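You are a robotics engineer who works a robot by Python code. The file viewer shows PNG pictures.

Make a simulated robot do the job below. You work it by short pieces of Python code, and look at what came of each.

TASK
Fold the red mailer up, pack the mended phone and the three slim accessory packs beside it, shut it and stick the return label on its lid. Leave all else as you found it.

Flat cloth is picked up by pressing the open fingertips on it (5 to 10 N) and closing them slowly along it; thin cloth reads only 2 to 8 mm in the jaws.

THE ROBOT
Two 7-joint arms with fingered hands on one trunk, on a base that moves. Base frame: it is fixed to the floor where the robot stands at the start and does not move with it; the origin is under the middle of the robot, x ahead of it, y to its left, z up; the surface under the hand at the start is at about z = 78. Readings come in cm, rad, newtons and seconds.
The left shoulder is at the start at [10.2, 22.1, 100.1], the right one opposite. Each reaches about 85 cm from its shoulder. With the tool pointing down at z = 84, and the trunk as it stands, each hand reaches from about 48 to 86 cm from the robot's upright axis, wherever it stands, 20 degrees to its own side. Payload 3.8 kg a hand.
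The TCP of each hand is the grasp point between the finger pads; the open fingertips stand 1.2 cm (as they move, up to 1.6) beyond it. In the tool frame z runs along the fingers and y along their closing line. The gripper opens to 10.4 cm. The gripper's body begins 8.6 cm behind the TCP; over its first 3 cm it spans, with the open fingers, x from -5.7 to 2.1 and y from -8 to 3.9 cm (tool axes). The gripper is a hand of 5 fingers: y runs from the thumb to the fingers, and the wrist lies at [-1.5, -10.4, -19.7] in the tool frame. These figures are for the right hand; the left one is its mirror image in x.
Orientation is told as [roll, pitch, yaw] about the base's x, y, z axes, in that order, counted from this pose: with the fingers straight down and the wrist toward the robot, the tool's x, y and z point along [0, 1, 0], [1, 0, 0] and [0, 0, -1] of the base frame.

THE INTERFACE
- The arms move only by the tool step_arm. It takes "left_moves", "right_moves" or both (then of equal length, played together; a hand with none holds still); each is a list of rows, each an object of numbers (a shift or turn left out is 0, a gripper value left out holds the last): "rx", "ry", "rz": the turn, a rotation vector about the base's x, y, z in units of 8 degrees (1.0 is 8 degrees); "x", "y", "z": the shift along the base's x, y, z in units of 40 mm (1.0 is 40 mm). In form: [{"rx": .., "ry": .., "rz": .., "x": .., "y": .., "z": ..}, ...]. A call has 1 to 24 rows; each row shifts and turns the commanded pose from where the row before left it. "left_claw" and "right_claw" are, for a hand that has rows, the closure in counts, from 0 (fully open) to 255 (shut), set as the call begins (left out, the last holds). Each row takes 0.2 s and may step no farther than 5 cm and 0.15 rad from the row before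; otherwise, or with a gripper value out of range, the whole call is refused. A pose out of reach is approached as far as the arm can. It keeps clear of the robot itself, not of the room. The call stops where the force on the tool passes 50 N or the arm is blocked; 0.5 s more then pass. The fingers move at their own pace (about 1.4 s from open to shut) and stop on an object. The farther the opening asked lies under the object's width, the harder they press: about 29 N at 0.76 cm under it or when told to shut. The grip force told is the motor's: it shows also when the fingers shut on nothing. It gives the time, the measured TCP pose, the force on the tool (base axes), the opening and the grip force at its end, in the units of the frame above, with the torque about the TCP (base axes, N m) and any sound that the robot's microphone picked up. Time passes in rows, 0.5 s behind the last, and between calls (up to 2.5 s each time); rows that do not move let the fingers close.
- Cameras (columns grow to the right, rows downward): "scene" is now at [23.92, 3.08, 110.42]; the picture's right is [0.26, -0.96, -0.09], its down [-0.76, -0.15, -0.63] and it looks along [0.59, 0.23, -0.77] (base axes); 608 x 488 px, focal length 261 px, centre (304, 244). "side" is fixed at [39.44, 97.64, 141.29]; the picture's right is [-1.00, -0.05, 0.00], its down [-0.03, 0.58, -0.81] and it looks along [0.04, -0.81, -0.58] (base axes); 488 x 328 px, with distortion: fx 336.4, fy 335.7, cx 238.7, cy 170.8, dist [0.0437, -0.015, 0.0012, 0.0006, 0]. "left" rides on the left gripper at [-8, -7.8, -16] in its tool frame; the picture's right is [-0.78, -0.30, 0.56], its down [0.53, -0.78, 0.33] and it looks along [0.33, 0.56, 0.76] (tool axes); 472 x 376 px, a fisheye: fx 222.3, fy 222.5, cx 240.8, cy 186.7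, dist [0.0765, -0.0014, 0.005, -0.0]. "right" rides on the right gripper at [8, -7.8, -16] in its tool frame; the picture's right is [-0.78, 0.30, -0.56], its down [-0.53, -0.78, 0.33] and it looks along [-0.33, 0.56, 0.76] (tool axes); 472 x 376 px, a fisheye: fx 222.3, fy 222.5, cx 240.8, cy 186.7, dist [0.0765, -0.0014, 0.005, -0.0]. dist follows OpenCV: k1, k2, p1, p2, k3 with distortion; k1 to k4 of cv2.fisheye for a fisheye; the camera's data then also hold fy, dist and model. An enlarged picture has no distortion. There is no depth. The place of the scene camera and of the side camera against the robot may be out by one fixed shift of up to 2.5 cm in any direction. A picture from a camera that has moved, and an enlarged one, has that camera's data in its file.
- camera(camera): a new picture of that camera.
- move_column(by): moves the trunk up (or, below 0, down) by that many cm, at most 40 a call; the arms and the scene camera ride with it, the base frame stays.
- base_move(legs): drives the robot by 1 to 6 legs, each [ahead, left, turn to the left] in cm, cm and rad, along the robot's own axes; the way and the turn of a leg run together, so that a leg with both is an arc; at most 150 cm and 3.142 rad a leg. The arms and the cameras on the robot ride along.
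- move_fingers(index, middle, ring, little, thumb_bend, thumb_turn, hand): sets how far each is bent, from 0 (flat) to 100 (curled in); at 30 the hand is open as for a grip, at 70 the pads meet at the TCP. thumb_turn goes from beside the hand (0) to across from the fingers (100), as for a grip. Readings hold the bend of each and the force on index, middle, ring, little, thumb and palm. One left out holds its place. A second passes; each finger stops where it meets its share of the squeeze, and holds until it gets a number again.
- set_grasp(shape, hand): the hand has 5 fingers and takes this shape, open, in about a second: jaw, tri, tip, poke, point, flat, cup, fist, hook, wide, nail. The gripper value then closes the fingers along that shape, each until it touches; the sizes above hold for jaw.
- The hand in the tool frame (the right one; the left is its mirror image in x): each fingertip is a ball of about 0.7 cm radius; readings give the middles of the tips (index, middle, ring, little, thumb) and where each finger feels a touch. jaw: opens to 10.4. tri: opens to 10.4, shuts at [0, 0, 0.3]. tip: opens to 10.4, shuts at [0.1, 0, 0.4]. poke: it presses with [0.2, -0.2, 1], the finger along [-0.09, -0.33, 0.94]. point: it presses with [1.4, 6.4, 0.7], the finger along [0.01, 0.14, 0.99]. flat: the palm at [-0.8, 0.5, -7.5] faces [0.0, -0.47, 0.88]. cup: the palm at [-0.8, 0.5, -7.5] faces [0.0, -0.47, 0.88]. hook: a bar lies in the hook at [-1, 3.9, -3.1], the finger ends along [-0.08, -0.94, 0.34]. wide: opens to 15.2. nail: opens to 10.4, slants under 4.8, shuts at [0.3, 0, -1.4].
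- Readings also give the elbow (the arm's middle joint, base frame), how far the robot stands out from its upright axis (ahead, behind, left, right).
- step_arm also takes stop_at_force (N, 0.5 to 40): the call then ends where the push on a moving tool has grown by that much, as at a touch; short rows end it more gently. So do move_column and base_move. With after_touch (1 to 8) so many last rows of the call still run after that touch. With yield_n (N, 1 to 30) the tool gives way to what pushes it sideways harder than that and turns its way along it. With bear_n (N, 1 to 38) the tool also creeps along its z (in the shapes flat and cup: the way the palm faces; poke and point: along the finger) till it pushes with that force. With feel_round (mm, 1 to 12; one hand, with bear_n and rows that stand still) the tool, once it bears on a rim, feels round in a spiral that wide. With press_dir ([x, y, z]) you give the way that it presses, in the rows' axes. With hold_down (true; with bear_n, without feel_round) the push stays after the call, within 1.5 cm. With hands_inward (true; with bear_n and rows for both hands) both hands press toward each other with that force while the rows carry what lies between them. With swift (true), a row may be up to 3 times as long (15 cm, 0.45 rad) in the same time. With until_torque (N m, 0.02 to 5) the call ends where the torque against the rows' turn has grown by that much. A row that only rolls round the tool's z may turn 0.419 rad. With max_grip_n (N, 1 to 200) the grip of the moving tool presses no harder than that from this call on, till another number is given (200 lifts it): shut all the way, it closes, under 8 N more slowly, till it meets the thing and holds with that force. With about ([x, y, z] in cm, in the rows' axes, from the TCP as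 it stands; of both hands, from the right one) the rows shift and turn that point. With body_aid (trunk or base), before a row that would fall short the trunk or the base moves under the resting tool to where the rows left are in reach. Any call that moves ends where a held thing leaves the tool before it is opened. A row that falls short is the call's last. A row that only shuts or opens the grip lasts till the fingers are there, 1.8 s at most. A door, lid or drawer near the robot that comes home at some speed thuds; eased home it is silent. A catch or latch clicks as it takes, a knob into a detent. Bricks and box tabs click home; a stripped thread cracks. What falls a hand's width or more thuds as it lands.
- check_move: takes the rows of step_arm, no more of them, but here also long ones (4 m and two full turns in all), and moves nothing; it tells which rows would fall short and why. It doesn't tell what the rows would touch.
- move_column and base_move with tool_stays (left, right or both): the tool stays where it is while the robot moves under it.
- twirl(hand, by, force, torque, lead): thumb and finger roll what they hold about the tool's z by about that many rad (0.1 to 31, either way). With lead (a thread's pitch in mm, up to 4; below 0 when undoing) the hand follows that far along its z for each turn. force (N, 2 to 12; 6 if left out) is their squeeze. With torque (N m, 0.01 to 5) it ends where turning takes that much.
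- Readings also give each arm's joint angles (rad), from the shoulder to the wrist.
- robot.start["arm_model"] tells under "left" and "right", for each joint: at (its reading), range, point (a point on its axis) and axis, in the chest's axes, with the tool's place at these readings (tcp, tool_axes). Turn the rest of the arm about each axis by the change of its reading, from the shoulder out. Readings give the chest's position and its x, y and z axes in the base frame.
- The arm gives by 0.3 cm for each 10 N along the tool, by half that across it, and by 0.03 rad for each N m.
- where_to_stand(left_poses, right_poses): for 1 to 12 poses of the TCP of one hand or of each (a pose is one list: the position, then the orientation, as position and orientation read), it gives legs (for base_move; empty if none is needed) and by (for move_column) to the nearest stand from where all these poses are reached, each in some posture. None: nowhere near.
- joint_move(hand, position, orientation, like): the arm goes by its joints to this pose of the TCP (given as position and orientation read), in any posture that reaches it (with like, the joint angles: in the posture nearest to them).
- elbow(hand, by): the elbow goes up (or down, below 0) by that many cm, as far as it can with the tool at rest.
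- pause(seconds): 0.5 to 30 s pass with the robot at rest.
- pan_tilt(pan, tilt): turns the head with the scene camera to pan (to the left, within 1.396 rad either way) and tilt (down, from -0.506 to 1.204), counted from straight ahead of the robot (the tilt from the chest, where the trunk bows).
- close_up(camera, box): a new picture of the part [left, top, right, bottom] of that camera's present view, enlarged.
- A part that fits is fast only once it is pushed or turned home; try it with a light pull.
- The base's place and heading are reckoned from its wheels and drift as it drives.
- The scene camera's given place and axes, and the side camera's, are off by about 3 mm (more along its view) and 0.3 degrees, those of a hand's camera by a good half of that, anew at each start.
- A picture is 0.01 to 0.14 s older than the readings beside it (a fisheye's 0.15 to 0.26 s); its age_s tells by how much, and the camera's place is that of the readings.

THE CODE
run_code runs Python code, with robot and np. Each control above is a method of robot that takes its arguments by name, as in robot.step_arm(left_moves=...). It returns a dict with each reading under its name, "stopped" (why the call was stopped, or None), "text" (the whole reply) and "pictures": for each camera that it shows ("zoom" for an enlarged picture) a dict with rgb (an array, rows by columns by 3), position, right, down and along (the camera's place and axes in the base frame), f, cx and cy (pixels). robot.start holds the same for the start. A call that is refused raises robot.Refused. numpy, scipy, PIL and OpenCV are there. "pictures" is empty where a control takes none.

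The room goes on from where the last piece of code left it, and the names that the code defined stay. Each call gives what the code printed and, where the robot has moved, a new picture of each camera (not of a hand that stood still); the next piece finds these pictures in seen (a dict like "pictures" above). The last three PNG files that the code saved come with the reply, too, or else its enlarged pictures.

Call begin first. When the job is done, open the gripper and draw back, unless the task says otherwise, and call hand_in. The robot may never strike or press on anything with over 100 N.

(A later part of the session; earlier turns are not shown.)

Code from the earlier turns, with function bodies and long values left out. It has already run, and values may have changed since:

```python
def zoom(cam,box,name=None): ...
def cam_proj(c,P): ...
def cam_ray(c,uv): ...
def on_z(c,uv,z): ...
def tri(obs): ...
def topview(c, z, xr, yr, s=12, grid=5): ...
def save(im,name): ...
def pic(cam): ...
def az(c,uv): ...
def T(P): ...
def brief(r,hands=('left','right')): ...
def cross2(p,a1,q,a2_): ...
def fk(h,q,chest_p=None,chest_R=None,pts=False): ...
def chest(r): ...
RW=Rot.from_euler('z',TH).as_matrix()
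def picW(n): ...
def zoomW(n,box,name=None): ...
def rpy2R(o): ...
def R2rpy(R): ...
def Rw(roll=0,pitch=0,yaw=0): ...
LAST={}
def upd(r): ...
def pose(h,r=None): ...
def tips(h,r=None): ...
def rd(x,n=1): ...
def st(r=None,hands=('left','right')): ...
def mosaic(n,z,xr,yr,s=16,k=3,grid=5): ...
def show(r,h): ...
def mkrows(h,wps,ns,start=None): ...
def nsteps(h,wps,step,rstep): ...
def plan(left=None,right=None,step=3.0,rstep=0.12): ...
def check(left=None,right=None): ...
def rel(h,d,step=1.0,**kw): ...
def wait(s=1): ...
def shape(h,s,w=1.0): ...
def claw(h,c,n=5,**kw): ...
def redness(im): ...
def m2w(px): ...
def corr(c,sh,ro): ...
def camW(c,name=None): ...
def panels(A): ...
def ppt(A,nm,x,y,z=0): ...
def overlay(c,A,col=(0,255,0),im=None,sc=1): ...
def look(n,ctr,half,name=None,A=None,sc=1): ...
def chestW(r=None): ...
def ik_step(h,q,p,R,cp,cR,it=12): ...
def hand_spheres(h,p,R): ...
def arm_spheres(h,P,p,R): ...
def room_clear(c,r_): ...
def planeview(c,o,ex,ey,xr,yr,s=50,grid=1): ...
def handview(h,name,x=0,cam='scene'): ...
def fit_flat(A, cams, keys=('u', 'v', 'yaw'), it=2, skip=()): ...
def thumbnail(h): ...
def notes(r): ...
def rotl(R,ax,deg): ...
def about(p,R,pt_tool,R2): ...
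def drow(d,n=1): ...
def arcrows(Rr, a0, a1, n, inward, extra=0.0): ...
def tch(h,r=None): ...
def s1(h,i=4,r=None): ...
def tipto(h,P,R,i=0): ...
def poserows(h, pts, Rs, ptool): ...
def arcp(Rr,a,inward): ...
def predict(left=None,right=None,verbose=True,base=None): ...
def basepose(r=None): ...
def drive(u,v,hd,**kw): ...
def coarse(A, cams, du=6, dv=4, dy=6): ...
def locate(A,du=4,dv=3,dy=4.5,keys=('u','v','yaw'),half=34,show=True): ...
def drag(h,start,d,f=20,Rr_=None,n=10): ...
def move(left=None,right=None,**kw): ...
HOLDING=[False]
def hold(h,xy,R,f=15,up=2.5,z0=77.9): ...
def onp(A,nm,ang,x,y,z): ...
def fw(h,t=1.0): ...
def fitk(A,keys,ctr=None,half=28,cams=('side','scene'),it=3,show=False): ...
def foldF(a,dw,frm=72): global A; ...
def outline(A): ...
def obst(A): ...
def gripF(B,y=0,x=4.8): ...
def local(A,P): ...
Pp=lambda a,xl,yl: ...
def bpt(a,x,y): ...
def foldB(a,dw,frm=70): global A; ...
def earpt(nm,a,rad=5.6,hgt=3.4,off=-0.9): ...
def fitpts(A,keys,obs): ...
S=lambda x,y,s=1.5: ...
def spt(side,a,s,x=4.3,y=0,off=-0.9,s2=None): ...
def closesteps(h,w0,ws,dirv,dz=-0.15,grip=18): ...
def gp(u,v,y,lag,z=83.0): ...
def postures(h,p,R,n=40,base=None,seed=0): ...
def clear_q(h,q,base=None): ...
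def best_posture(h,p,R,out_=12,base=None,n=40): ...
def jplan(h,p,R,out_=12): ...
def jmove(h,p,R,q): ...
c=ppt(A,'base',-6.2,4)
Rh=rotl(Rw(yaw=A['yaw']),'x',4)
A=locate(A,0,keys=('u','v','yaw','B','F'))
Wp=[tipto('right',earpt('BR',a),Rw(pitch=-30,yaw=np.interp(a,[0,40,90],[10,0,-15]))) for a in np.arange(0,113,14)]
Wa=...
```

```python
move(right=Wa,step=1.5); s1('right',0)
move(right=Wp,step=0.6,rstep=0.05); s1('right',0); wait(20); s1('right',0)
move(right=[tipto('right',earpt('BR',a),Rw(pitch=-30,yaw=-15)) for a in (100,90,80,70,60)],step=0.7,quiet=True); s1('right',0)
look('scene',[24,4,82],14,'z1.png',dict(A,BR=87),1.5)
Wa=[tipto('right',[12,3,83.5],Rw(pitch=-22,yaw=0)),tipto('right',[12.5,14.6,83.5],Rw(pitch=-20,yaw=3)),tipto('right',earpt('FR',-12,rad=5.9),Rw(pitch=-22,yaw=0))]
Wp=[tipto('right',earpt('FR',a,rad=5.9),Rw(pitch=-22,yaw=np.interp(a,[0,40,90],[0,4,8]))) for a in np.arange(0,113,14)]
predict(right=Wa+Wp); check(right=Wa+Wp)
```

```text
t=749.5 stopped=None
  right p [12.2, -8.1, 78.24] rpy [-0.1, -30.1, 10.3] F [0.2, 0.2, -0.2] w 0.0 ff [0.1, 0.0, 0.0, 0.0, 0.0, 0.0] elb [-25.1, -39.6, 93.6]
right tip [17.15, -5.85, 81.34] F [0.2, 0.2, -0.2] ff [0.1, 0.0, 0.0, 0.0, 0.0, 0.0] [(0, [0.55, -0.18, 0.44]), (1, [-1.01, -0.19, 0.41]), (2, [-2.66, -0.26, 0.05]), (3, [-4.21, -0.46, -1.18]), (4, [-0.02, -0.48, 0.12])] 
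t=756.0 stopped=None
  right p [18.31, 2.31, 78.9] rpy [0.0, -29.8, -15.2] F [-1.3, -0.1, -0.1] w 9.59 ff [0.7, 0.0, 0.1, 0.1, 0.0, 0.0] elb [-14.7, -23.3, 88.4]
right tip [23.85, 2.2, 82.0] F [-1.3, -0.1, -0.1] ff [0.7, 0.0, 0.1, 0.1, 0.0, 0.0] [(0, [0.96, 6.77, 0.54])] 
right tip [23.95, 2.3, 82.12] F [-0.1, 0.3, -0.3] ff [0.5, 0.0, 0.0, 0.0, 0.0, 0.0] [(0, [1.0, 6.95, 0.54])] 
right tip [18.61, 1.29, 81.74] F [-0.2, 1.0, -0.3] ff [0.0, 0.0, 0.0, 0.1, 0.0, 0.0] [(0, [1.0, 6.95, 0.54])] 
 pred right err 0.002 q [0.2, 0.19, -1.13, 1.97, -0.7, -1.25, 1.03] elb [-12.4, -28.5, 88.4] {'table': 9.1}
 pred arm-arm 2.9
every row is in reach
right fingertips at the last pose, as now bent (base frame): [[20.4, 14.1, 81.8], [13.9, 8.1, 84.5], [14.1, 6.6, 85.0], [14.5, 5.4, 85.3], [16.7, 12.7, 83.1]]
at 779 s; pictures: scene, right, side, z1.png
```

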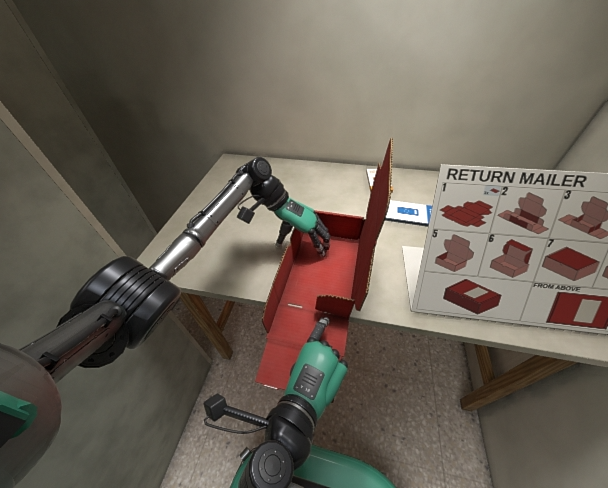

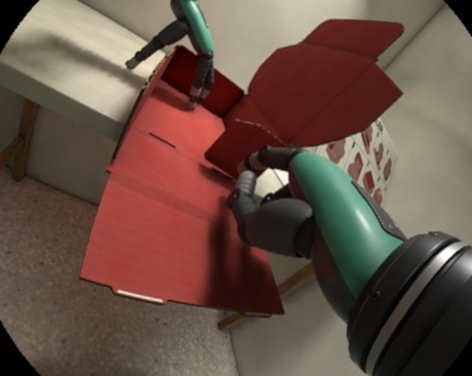

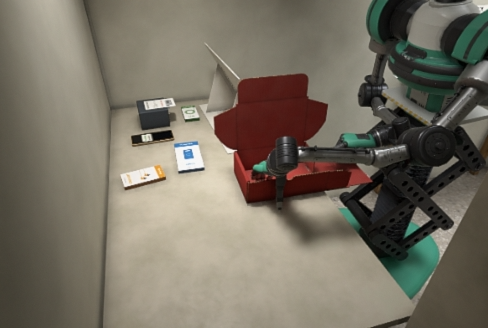

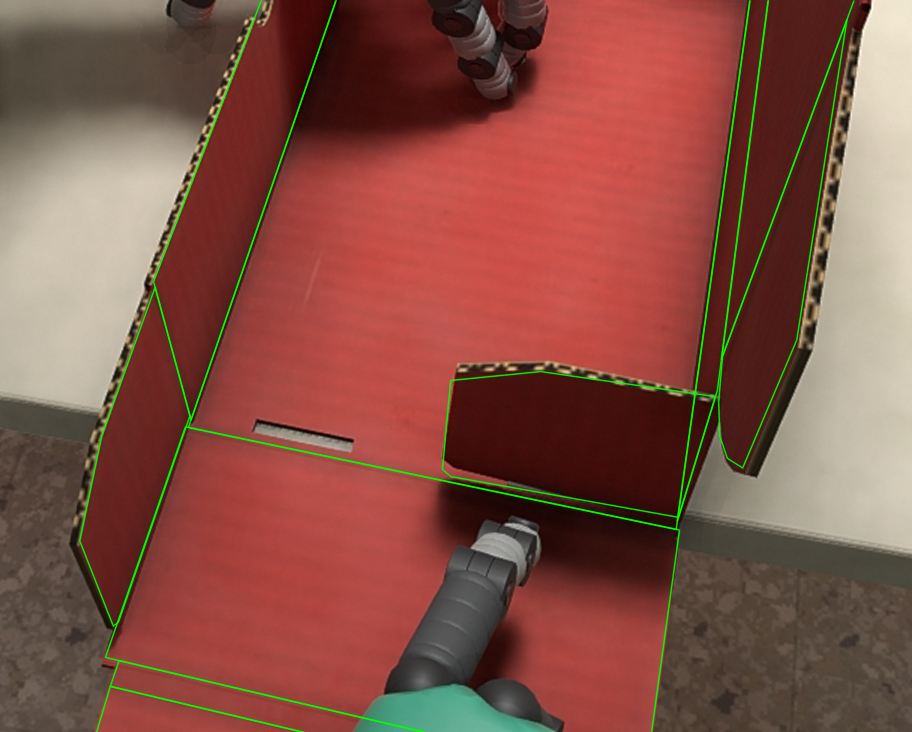

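```python
A['BR']=90
Wp=[tipto('right',earpt('FR',a,rad=5.9),Rw(pitch=-22,yaw=np.interp(a,[0,40,90],[0,4,8]))) for a in np.linspace(0,109,9)]
move(right=Wa,step=1.2); s1('right',0)
move(right=Wp,step=0.6,rstep=0.05); s1('right',0); wait(20); s1('right',0)
move(right=[tipto('right',earpt('FR',a,rad=5.9),Rw(pitch=-22,yaw=8)) for a in (100,90,80,70,60)]+[tipto('right',[14,5,83.5],Rw(pitch=-25,yaw=10))],step=0.7,quiet=True); s1('right',0)
look('scene',[24,4,82],14,'z1.png',dict(A,FR=87),1.5); st(None,('left',))
print(rd(spt('R',-8,0,y=3)),rd(spt('R',45,15,y=3)),rd(spt('R',90,90,y=0)))
Wa=[tipto('right',[10,-9,82],Rw(pitch=-38,yaw=30)),tipto('right',[6,-9,75],Rw(pitch=-55,yaw=42)),tipto('right',[8,0,74.5],Rw(pitch=-58,yaw=45))]
Wp=[tipto('right',spt('R',a,s,y=3),Rw(pitch=pt,yaw=yw)) for a,s,pt,yw in ((-5,0,-58,45),(10,6,-56,40),(25,12,-52,34),(40,16,-46,26),(55,18,-40,16))]
predict(right=Wa+Wp); check(right=Wa+Wp)
```

```text
t=784.0 stopped=None
  right p [11.62, 13.62, 79.07] rpy [0.1, -22.0, 0.0] F [-1.0, -0.4, -0.4] w 9.59 ff [0.0, 0.0, 0.1, 0.0, 0.1, 0.0] elb [-8.4, -20.6, 89.2]
right tip [17.36, 14.9, 81.45] F [-1.0, -0.4, -0.4] ff [0.0, 0.0, 0.1, 0.0, 0.1, 0.0] [(0, [1.0, 6.95, 0.54])] 
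t=790.2 stopped=None
  right p [17.9, 4.48, 79.68] rpy [-0.2, -22.1, 8.2] F [-1.4, -0.9, 0.6] w 0.0 ff [0.6, 0.0, 0.0, 0.0, 0.1, 0.0] elb [-5.5, -31.5, 90.7]
right tip [23.42, 6.7, 82.0] F [-1.4, -0.9, 0.6] ff [0.6, 0.0, 0.0, 0.0, 0.1, 0.0] [(0, [1.84, 6.78, 0.45])] 
right tip [23.48, 6.64, 82.07] F [-0.3, -0.4, -1.0] ff [0.4, 0.0, 0.0, 0.1, 0.1, 0.0] [(0, [1.88, 6.91, 0.44])] 
right tip [14.17, 4.96, 83.3] F [-0.1, -0.2, -0.7] ff [0.0, 0.0, 0.0, 0.1, 0.1, 0.1] [(0, [1.88, 6.91, 0.44])] 
t=814.6 stopped=None
  left p [38.48, 10.54, 79.4] rpy [1.2, 1.4, -92.3] F [-1.7, 4.3, 22.0] w 10.37 ff [0.1, 22.0, 0.1, 0.0, 0.1, 0.0] elb [7.7, 26.3, 99.2]
[9.5, 2.1, 75.6] [13.2, 1.9, 87.6] [27.0, 4.5, 87.4]
 pred right err 0.001 q [0.22, 0.63, -1.43, 2.31, -1.08, -1.21, 1.34] elb [-13.4, -40.5, 92.3] {'rwall': 3.3}
 pred arm-arm 16.6
right hand would fall short: row 2, 3, 4, 5, 6, 7, 8 (row 2: the arm would meet the robot's body; short by 3.2 cm and 0.14 rad; another posture of the arm reaches the last pose; with body_aid the robot looks for a place from which the rows are in reach)
right fingertips at the last pose, as now bent (base frame): [[13.6, 6.8, 89.2], [7.6, -0.4, 89.0], [7.9, -1.9, 89.3], [8.4, -3.1, 89.6], [9.9, 4.7, 89.1]]
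at 815 s; pictures: scene, right, side, z1.png
```

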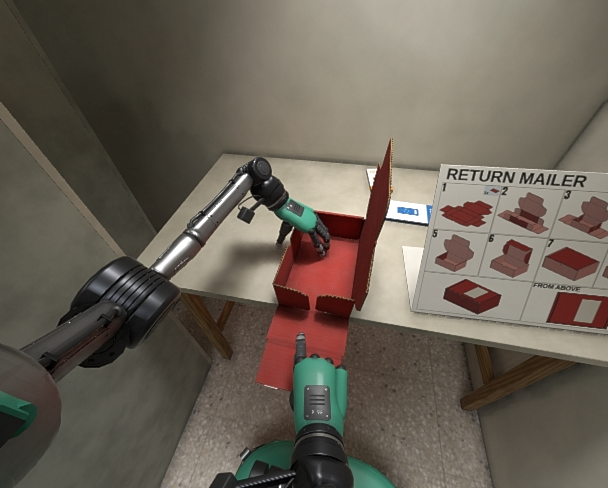

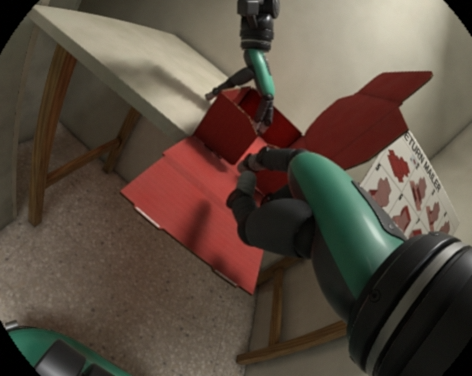

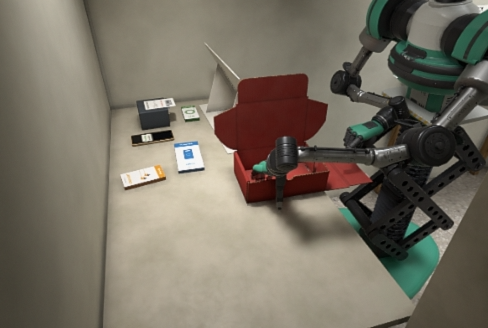

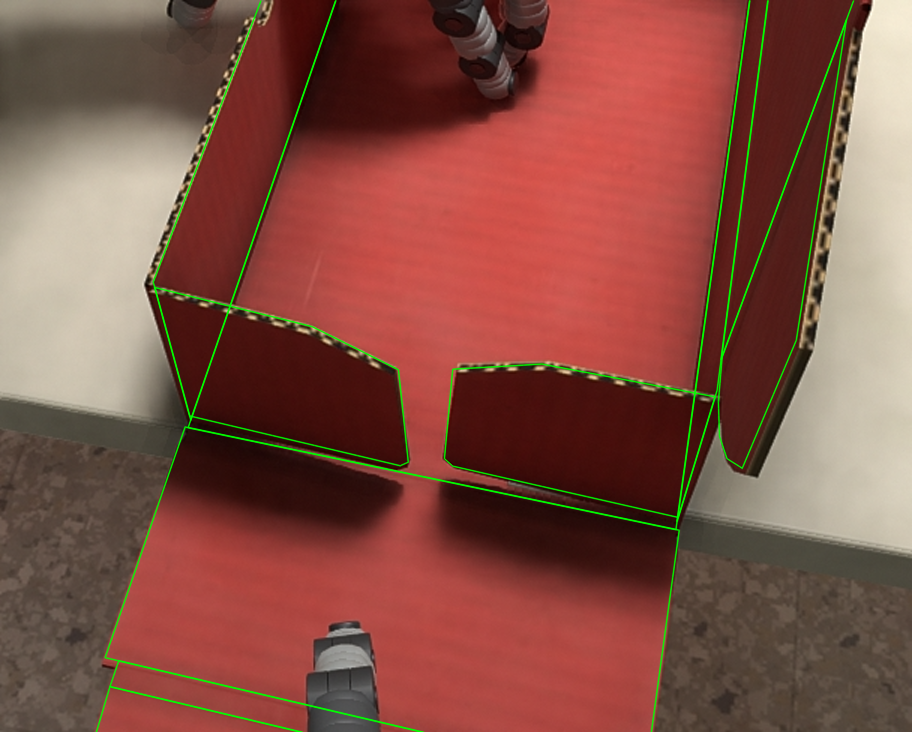

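```python
A['FR']=87
Wa=[tipto('right',[13,-2,83],Rw(pitch=-28,yaw=40)),tipto('right',[12,-9,81],Rw(pitch=-42,yaw=62)),tipto('right',[10,-9,75],Rw(pitch=-55,yaw=70)),tipto('right',[9.5,0,74.5],Rw(pitch=-58,yaw=70))]
Wp=[tipto('right',spt('R',a,s,y=4),Rw(pitch=pt,yaw=yw)) for a,s,pt,yw in ((-5,0,-58,70),(10,6,-56,64),(25,12,-52,52),(40,16,-44,38),(55,18,-36,22))]
predict(right=Wa+Wp); check(right=Wa+Wp)
```

```text
pred right err 0.002 q [0.96, 0.69, -1.99, 2.41, -0.74, -1.45, 1.62] elb [0.6, -42.8, 100.5] {'table': 8.9, 'rwall': 2.6}
 pred arm-arm 16.7
every row is in reach
right fingertips at the last pose, as now bent (base frame): [[13.9, 5.8, 89.2], [8.7, -1.9, 89.7], [9.2, -3.4, 90.0], [9.8, -4.5, 90.3], [10.4, 3.3, 89.4]]
at 815 s; pictures: scene, side
```

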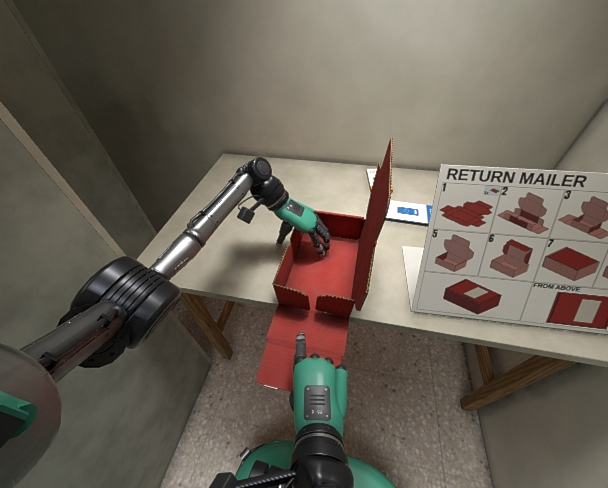

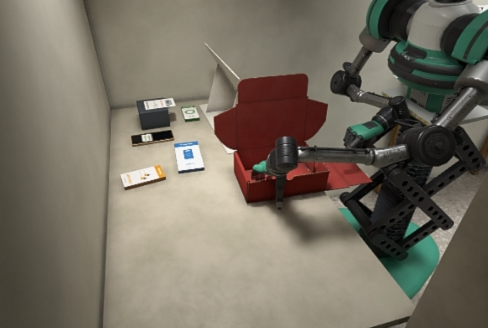

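```python
move(right=Wa[:1],step=1.5); upd(robot.elbow(hand='right',by=-3))
predict(right=Wa[1:]+Wp)
move(right=Wa[1:],step=1.5); s1('right',0)
move(right=Wp,step=0.7,rstep=0.06); s1('right',0)
look('scene',[20,4,85],16,'z1.png',dict(A,R=55,R1=9,R2=9),1.5)
Wp=[tipto('right',spt('R',a,s,y=y,x=x),Rw(pitch=pt,yaw=yw)) for a,s,pt,y,x,yw in ((65,18,-36,2.5,4.5,12),(78,18,-35,1,4.7,3),(89,20,-34,-0.5,5,-2),(90,35,-30,-0.5,5.2,-2))]
Wp+=[tipto('right',spt('R',90,s,x=5.4,y=-0.5),Rw(pitch=pt,yaw=-2)) for s,pt in ((50,-22),(65,-14),(80,-6),(92,0),(102,5),(112,8))]
predict(right=Wp); check(right=Wp)
```

```text
t=816.5 stopped=None
  right p [9.46, -6.49, 80.15] rpy [0.1, -28.2, 40.1] F [0.2, -0.5, -0.2] w 0.0 ff [0.0, 0.1, 0.0, 0.1, 0.0, 0.0] elb [-9.8, -50.6, 103.3]
 pred right err 0.001 q [-0.28, 0.57, -0.93, 2.41, -0.93, -0.77, 0.96] elb [-24.8, -38.9, 92.7] {'table': 8.9, 'rwall': 4.5}
 pred arm-arm 19.1
t=821.8 stopped=None
  right p [9.62, -3.47, 69.07] rpy [-0.3, -57.8, 70.2] F [0.6, 0.4, 1.0] w 0.0 ff [0.1, 0.0, 0.0, 0.1, 0.0, 0.0] elb [-21.6, -33.6, 90.0]
right tip [9.44, 0.17, 74.4] F [0.6, 0.4, 1.0] ff [0.1, 0.0, 0.0, 0.1, 0.0, 0.0] [(0, [1.88, 6.91, 0.44])] 
t=828.0 stopped=None
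  right p [10.97, -2.35, 85.32] rpy [0.3, -36.1, 21.9] F [-0.7, 0.1, -0.5] w 9.62 ff [0.9, 0.0, 0.0, 0.1, 0.0, 0.0] elb [-26.8, -37.6, 92.6]
right tip [15.1, 0.77, 89.0] F [-0.7, 0.1, -0.5] ff [0.9, 0.0, 0.0, 0.1, 0.0, 0.0] [(0, [0.9, 6.81, 0.56])] 
 pred right err 0.000 q [0.22, -0.4, -0.66, 1.83, -0.55, -1.7, 0.47] elb [-10.4, -12.7, 91.5] {}
 pred arm-arm 3.6
every row is in reach
right fingertips at the last pose, as now bent (base frame): [[25.1, 13.8, 85.2], [19.9, 9.8, 91.8], [20.2, 8.3, 92.5], [20.6, 7.2, 92.9], [22.2, 13.4, 88.3]]
at 828 s; pictures: scene, right, side, z1.png
```

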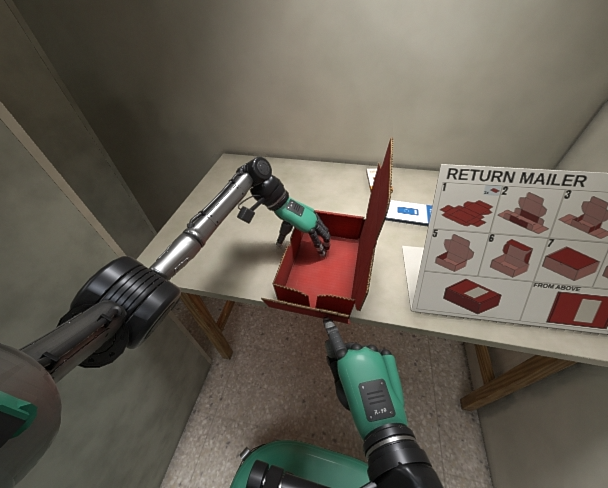

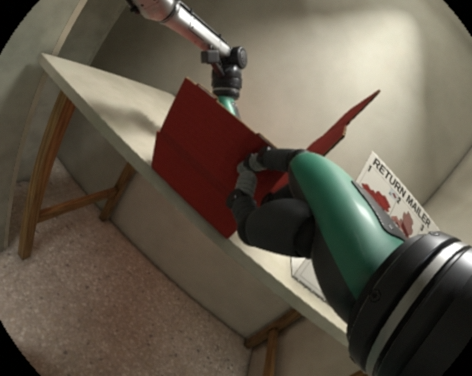

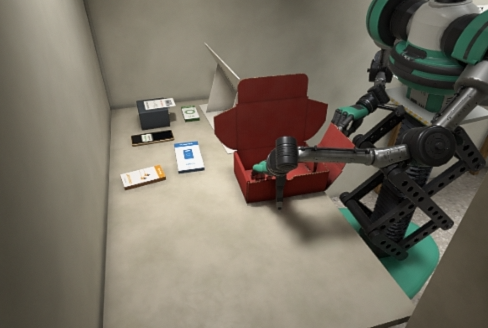

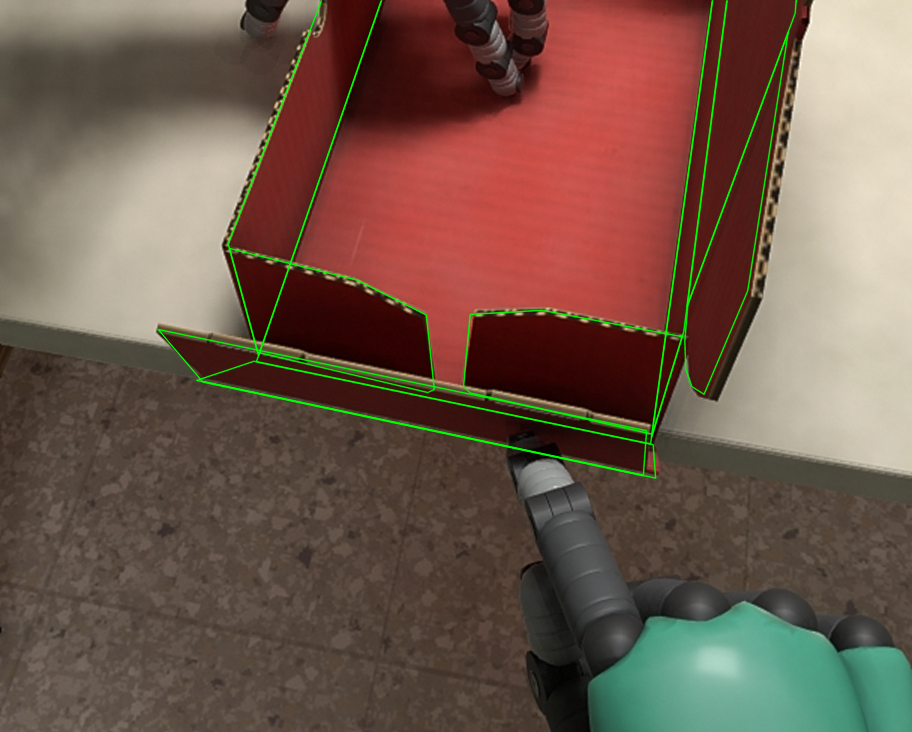

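```python
move(right=Wp[:4],step=0.6,rstep=0.05); s1('right',0)
if LAST['right_finger forces'][0]<4:
    move(right=Wp[4:],step=0.6,rstep=0.05); s1('right',0); wait(15); s1('right',0)
    look('left',[23,4.5,84],12,'z1.png',None,1.5)
    v0=tips('right')[0][1]
    move(right=[tipto('right',P,Rw(pitch=pt,yaw=-2)) for P,pt in (([28,v0,87.5],3),([27.5,v0,91],0),([28,v0,94.5],0))],step=0.7,rstep=0.05); s1('right',0)
    shape('right','jaw',1.5); claw('right',120,n=4); print(LAST['right_fingertips'],LAST['right_gripper_width'])
    look('left',[23,4.5,84],12,'z2.png',dict(A,R=69,R1=70,R2=10),1.5)
```

```text
t=832.7 stopped=None
  right p [19.15, 4.02, 88.33] rpy [-0.1, -30.3, -2.2] F [-1.1, 0.6, -0.2] w 9.62 ff [1.5, 0.0, 0.0, 0.0, 0.0, 0.1] elb [-16.2, -22.8, 88.1]
right tip [24.51, 5.18, 91.45] F [-1.1, 0.6, -0.2] ff [1.5, 0.0, 0.0, 0.0, 0.0, 0.1] [(0, [0.93, 6.85, 0.5])] 
t=836.5 stopped=None
  right p [22.04, 3.79, 86.17] rpy [0.2, 7.8, -2.0] F [0.2, -0.2, 1.4] w 0.0 ff [1.5, 0.0, 0.1, 0.1, 0.0, 0.0] elb [-1.6, -22.4, 91.9]
right tip [28.19, 4.93, 85.36] F [0.2, -0.2, 1.4] ff [1.5, 0.0, 0.1, 0.1, 0.0, 0.0] [(0, [1.4, 6.12, 0.55])] 
right tip [28.19, 4.97, 85.33] F [0.5, 0.0, 1.3] ff [1.0, 0.0, 0.0, 0.0, 0.0, 0.0] [(0, [1.45, 6.19, 0.59])] 
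t=854.7 stopped=None
  right p [21.88, 3.83, 94.42] rpy [0.1, 0.2, -2.0] F [0.9, -0.3, 0.1] w 9.59 ff [0.0, 0.0, 0.0, 0.0, 0.0, 0.0] elb [3.6, -23.4, 95.4]
right tip [28.08, 4.97, 94.42] F [0.9, -0.3, 0.1] ff [0.0, 0.0, 0.0, 0.0, 0.0, 0.0] [(0, [1.45, 6.19, 0.59])] 
[[0.56, 3.38, 0.36], [-1.12, 3.39, 0.47], [-2.77, 3.49, -0.05], [-4.29, 3.76, -1.2], [-0.15, -3.45, 0.26]] 5.37
at 859 s; pictures: scene, right, side, z1.png, z2.png
```

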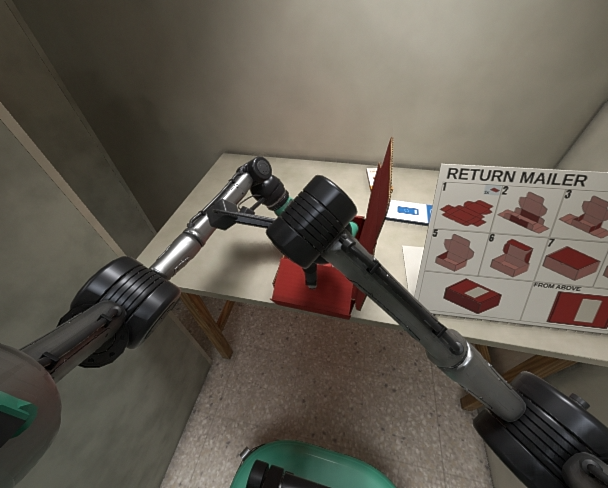

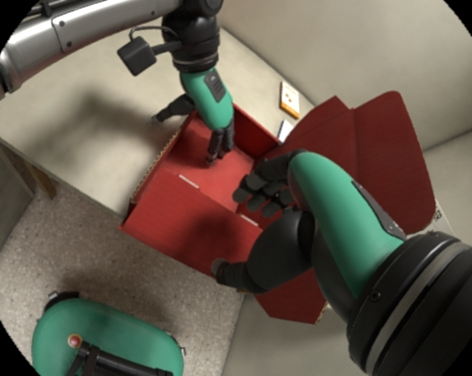

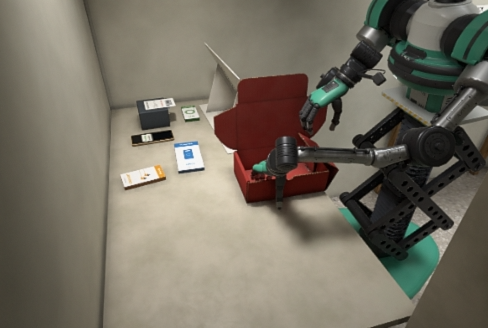

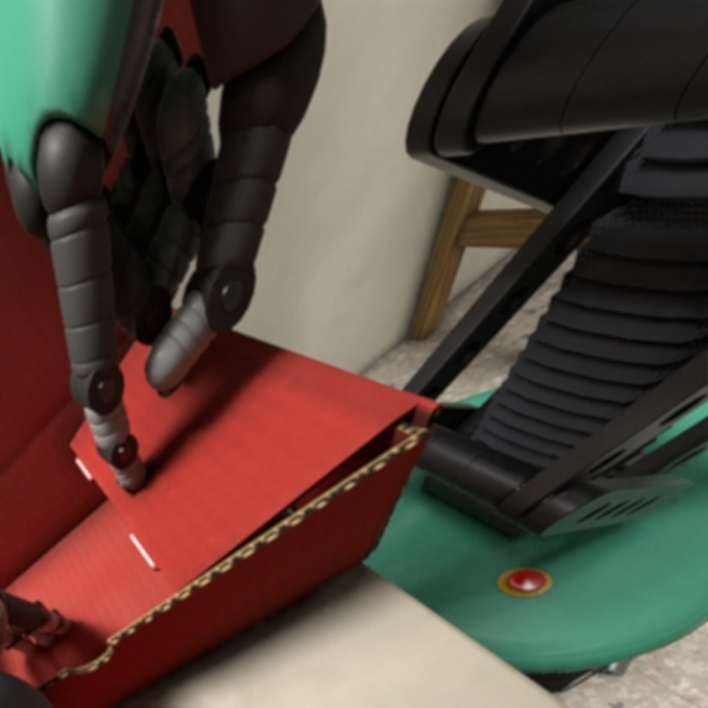

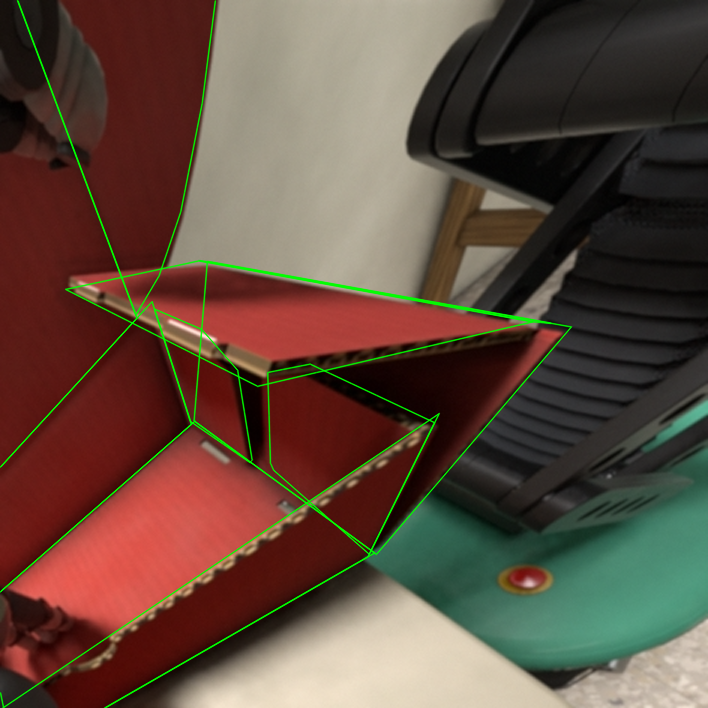

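```python
uc=ppt(A,'R',0,0)[0]+0.1; vc=6.0; print(uc); Y=-2
Wp=[([21.6,vc,91.3],Rw(pitch=-22,yaw=Y)),([21.0,vc,87.4],Rw(pitch=-28,yaw=Y))]
move(right=Wp,step=1,rstep=0.08); print(LAST['right_finger forces'])
move(right=[([22.6,vc,86.3],Rw(pitch=-28,yaw=Y)),([uc+2.25,vc,85.3],Rw(pitch=-25,yaw=Y))],step=0.4,rstep=0.05); print(LAST['right_finger forces'])
move(right=[([uc+2.55,vc,84],Rw(pitch=-12,yaw=Y)),([uc+2.65,vc,83],Rw(pitch=0,yaw=Y))],step=0.4,rstep=0.05); print(LAST['right_finger forces'])
closesteps('right',5.4,[4.6,3.8],[-1,0,0],dz=-0.4)
move(right=([uc+1.8,vc,80.4],Rw(yaw=Y)),step=0.4); print(LAST['right_finger forces'],rd(tips('right'),2))
look('left',[23,4.5,82],9,'z1.png',None,1.5);
```

```text
22.27697553119922
t=861.2 stopped=None
  right p [20.94, 5.97, 87.47] rpy [-0.3, -28.4, -1.9] F [-0.9, -0.7, -0.2] w 5.4 ff [0.1, 0.2, 0.0, 0.1, 0.0, 0.0] elb [0.9, -26.8, 93.3]
[0.1, 0.2, 0.0, 0.1, 0.0, 0.0]
t=864.0 stopped=None
  right p [24.45, 5.86, 85.33] rpy [-0.2, -24.4, -1.9] F [-1.4, 0.8, 1.6] w 5.66 ff [0.0, 0.9, 0.1, 0.0, 1.4, 0.0] elb [1.2, -27.0, 93.8]
[0.0, 0.9, 0.1, 0.0, 1.4, 0.0]
t=866.5 stopped=None
  right p [24.9, 6.14, 83.02] rpy [0.3, -0.2, -2.2] F [-0.3, 0.3, 1.6] w 5.4 ff [0.1, 1.5, 0.0, 0.1, 1.4, 0.0] elb [2.2, -24.4, 94.3]
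[0.1, 1.5, 0.0, 0.1, 1.4, 0.0]
4.6 w 4.34 ff [1.5, 0.9, 0.1, 0.0, 6.6, 0.1] F [-4.1, -0.4, 2.1] None
3.8 w 3.6 ff [1.1, 0.0, 0.6, 0.1, 4.1, 0.0] F [-3.7, 0.0, 4.6] None
t=870.3 stopped=None
  right p [24.26, 5.85, 80.36] rpy [0.3, -0.1, -2.1] F [-1.5, 0.1, 3.1] w 3.94 ff [1.1, 0.3, 0.1, 0.1, 2.6, 0.1] elb [1.7, -25.5, 93.6]
[1.1, 0.3, 0.1, 0.1, 2.6, 0.1] [[26.75, 6.34, 79.98], [26.79, 4.65, 79.95], [26.47, 3.06, 80.37], [26.41, 1.44, 81.58], [21.35, 6.02, 79.98]]
at 870 s; pictures: scene, right, side, z1.png
```

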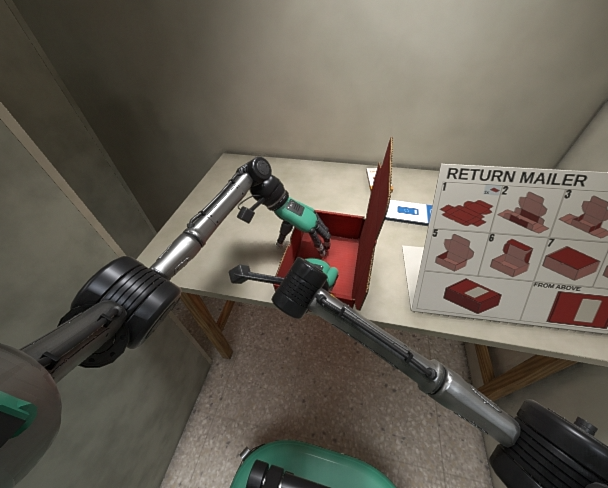

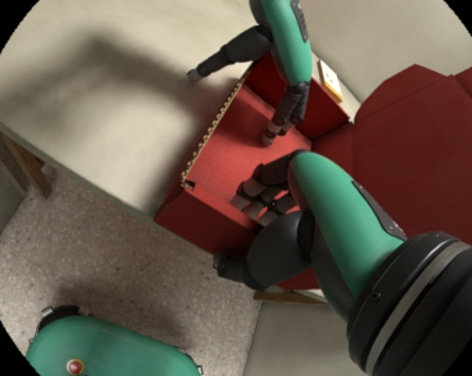

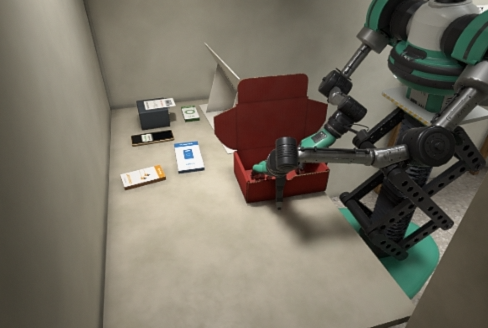

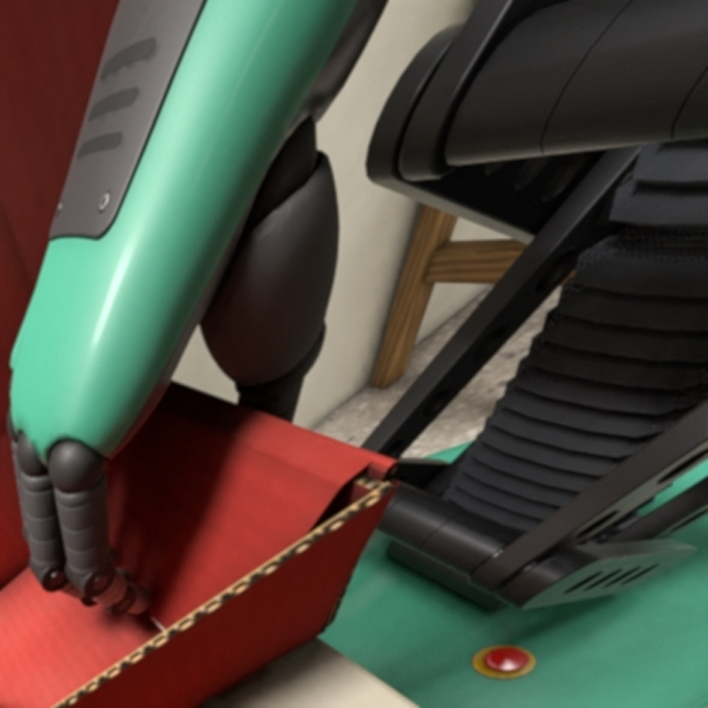

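```python
r=upd(robot.step_arm(right_moves=drow([-0.2,0,0],1)+[{}]))
closesteps('right',3.8,[2.8],[-1,0,0],dz=0,grip=28)
closesteps('right',2.8,[2.1,1.4],[-1,0,0],dz=0.25,grip=28)
look('left',[23.5,4.5,80],7,'z1.png',None,1.5);
```

```text
2.8 w 2.6 ff [3.8, 1.2, 0.0, 0.0, 8.7, 0.0] F [-3.9, 0.4, 0.6] None
2.1 w 2.11 ff [5.2, 2.0, 1.0, 0.0, 12.3, 0.1] F [-3.6, 0.7, -0.6] None
1.4 w 1.27 ff [4.9, 2.5, 0.2, 0.0, 10.9, 0.0] F [-4.1, -0.6, 1.0] None
  NOTE heard: click, click
at 875 s; pictures: scene, right, side, z1.png
```

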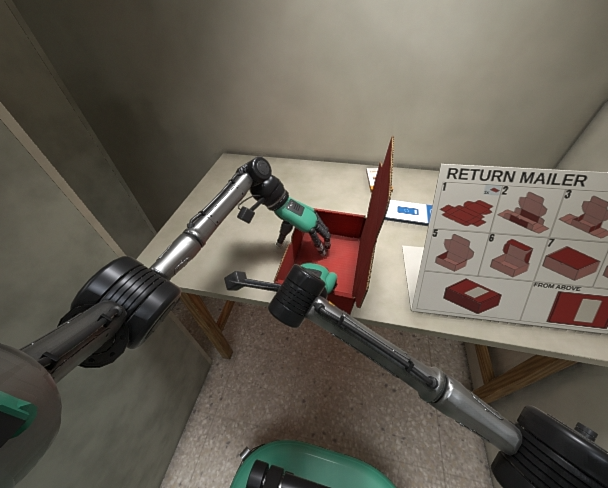

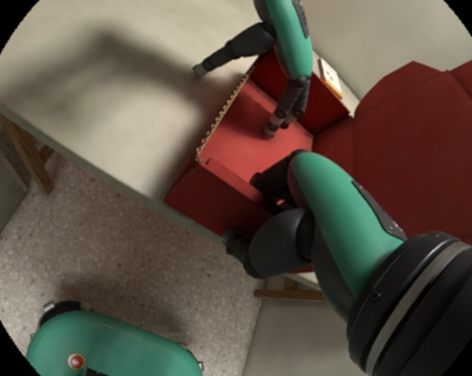

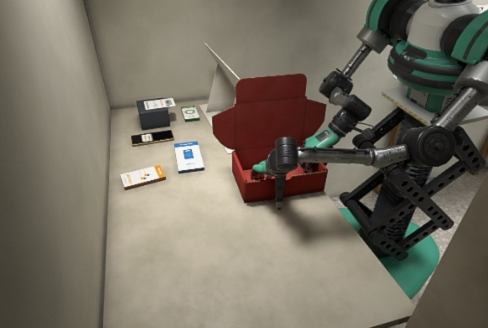

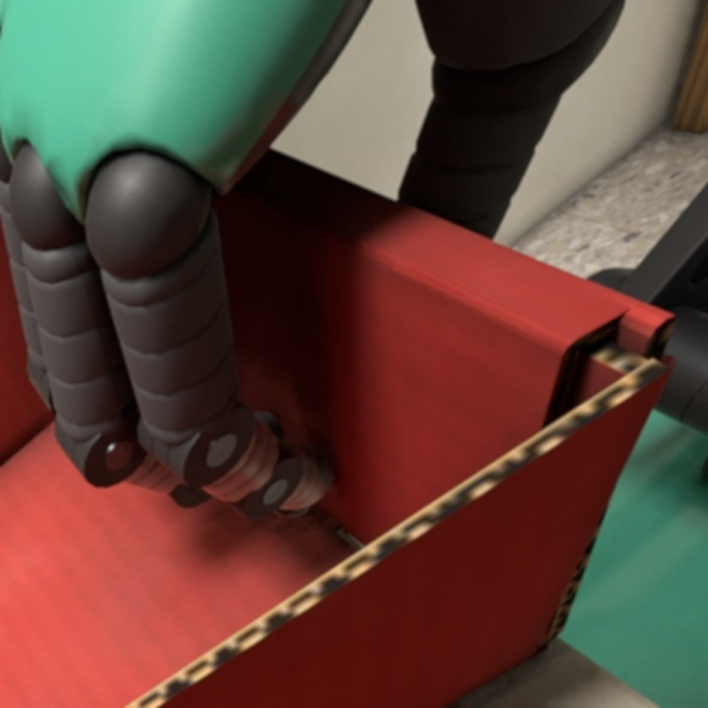

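```python
r=upd(robot.step_arm(right_moves=drow([-0.2,0,-0.45],2)+[{}]*2)); print(r['right_finger forces'],rd(RW.T@r['right_ft_force'])); notes(r)
wait(10)
r=claw('right',150,n=4,max_grip_n=200); notes(r); print(r['right_finger forces'],r['stopped'])
move(right=([22.9,vc,91],Rw(yaw=Y)),step=1.5)
move(right=([19,3,95],Rw(pitch=0,yaw=0)),step=1.5)
A.update(R=90,R1=90,R2=90,BR=90,FR=90)
A=fitk(A,('u','v','yaw','B','D','F'),ctr=[34,4,86],half=30,cams=('scene','side'))
z=look('left',ppt(A,'base',0,-11.4),8,'z1.png',None,1.5)
save(topview(z,78.25,(21,27),(-4,13),s=65,grid=1),'z2.png'); print(rd(ppt(A,'base',4,-11.17),2))
look('scene',[40,4,80],12,'z3.png',None,1.5);
```

```text
[1.0, 0.0, 0.0, 0.8, 0.2, 0.0] [1.6, 0.9, 0.9]
  NOTE heard: click, click
[0.0, 0.0, 0.0, 0.1, 0.0, 0.0] None
t=890.2 stopped=None
  right p [22.98, 5.98, 90.98] rpy [-0.2, 0.1, -2.0] F [0.0, -0.2, -0.2] w 4.12 ff [0.0, 0.0, 0.0, 0.1, 0.1, 0.1] elb [3.5, -23.4, 96.0]
t=891.7 stopped=None
  right p [18.81, 2.91, 94.91] rpy [0.1, -0.1, 0.2] F [-0.7, -0.4, 0.5] w 4.15 ff [0.0, 0.1, 0.1, 0.1, 0.0, 0.0] elb [7.1, -27.7, 99.1]
fit 331 rms 1.96 {'u': 34.68, 'v': 4.0, 'yaw': -92.07, 'B': 88.24, 'D': -2.44, 'F': 85.78}
[23.37, 0.41, 78.25]
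at 892 s; pictures: scene, right, side, z1.png, z2.png, z3.png
```

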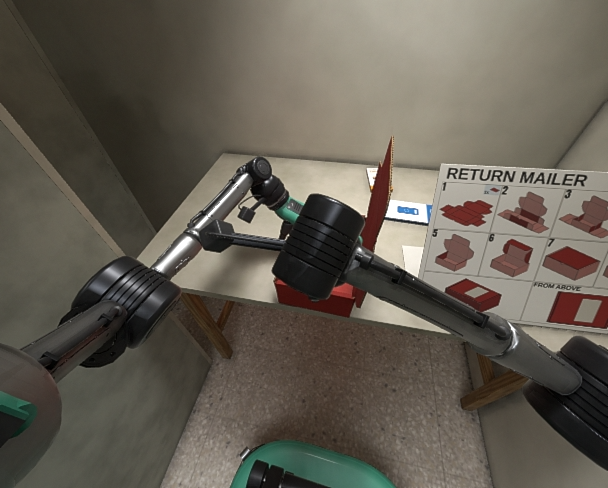

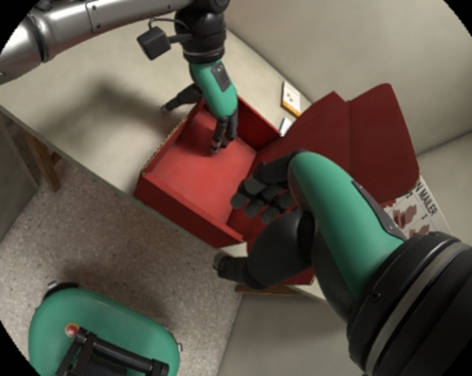

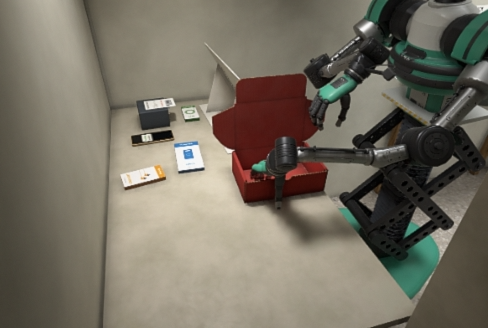

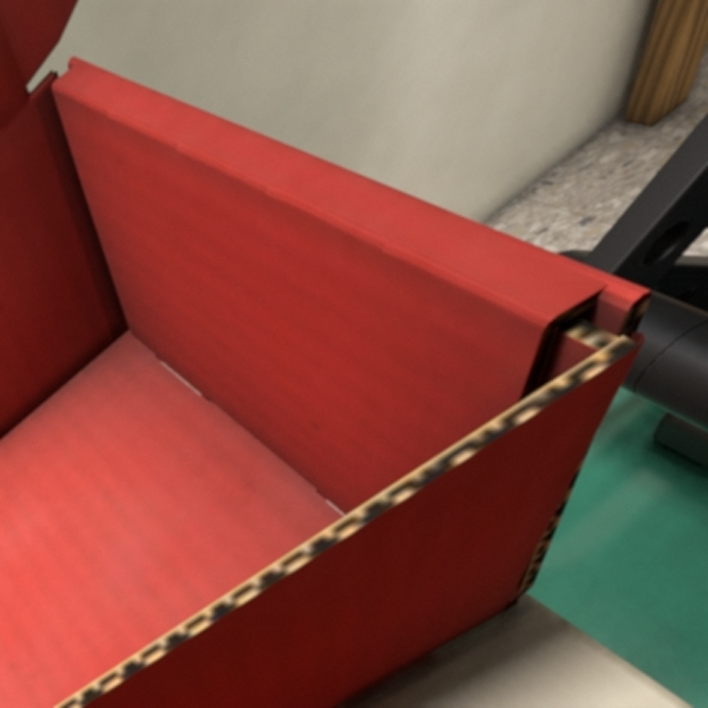

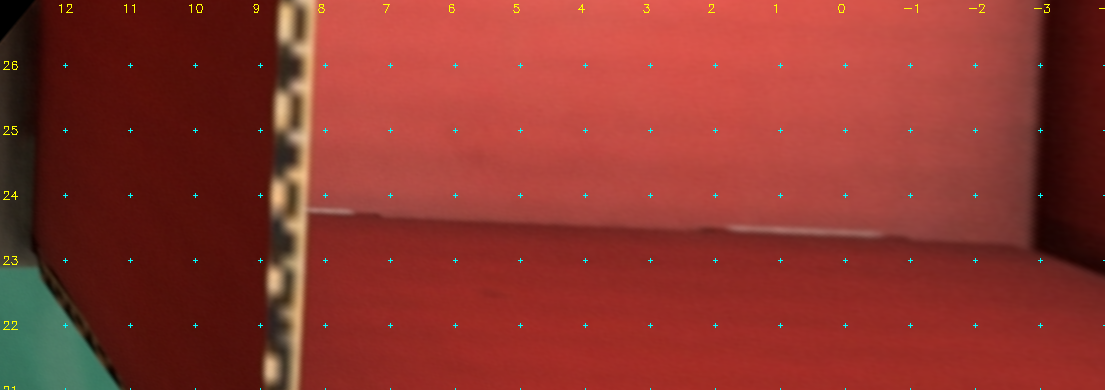

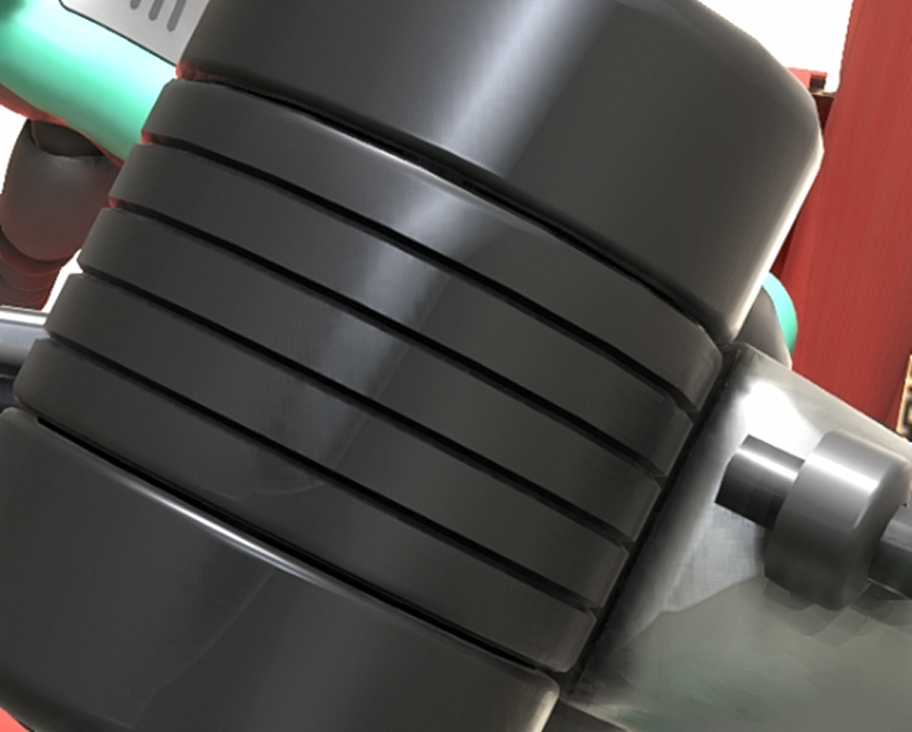

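```python
move(left=(pose('left')[0]+[0,0,10],None),step=2)
for i,(c_,hf) in enumerate((([70,-33,79],11),([60,-50,82],16),([66,-13,79],17))):
    look('side',c_,hf,'z%d.png'%(i+1),None,1.8)
```

```text
t=893.7 stopped=None
  left p [38.64, 10.7, 88.05] rpy [0.2, 3.9, -92.2] F [0.8, 0.6, -1.4] w 10.4 ff [0.0, 0.0, 0.0, 0.1, 0.0, 0.0] elb [9.0, 27.3, 101.7]
at 894 s; pictures: scene, left, side, z1.png, z2.png, z3.png
```

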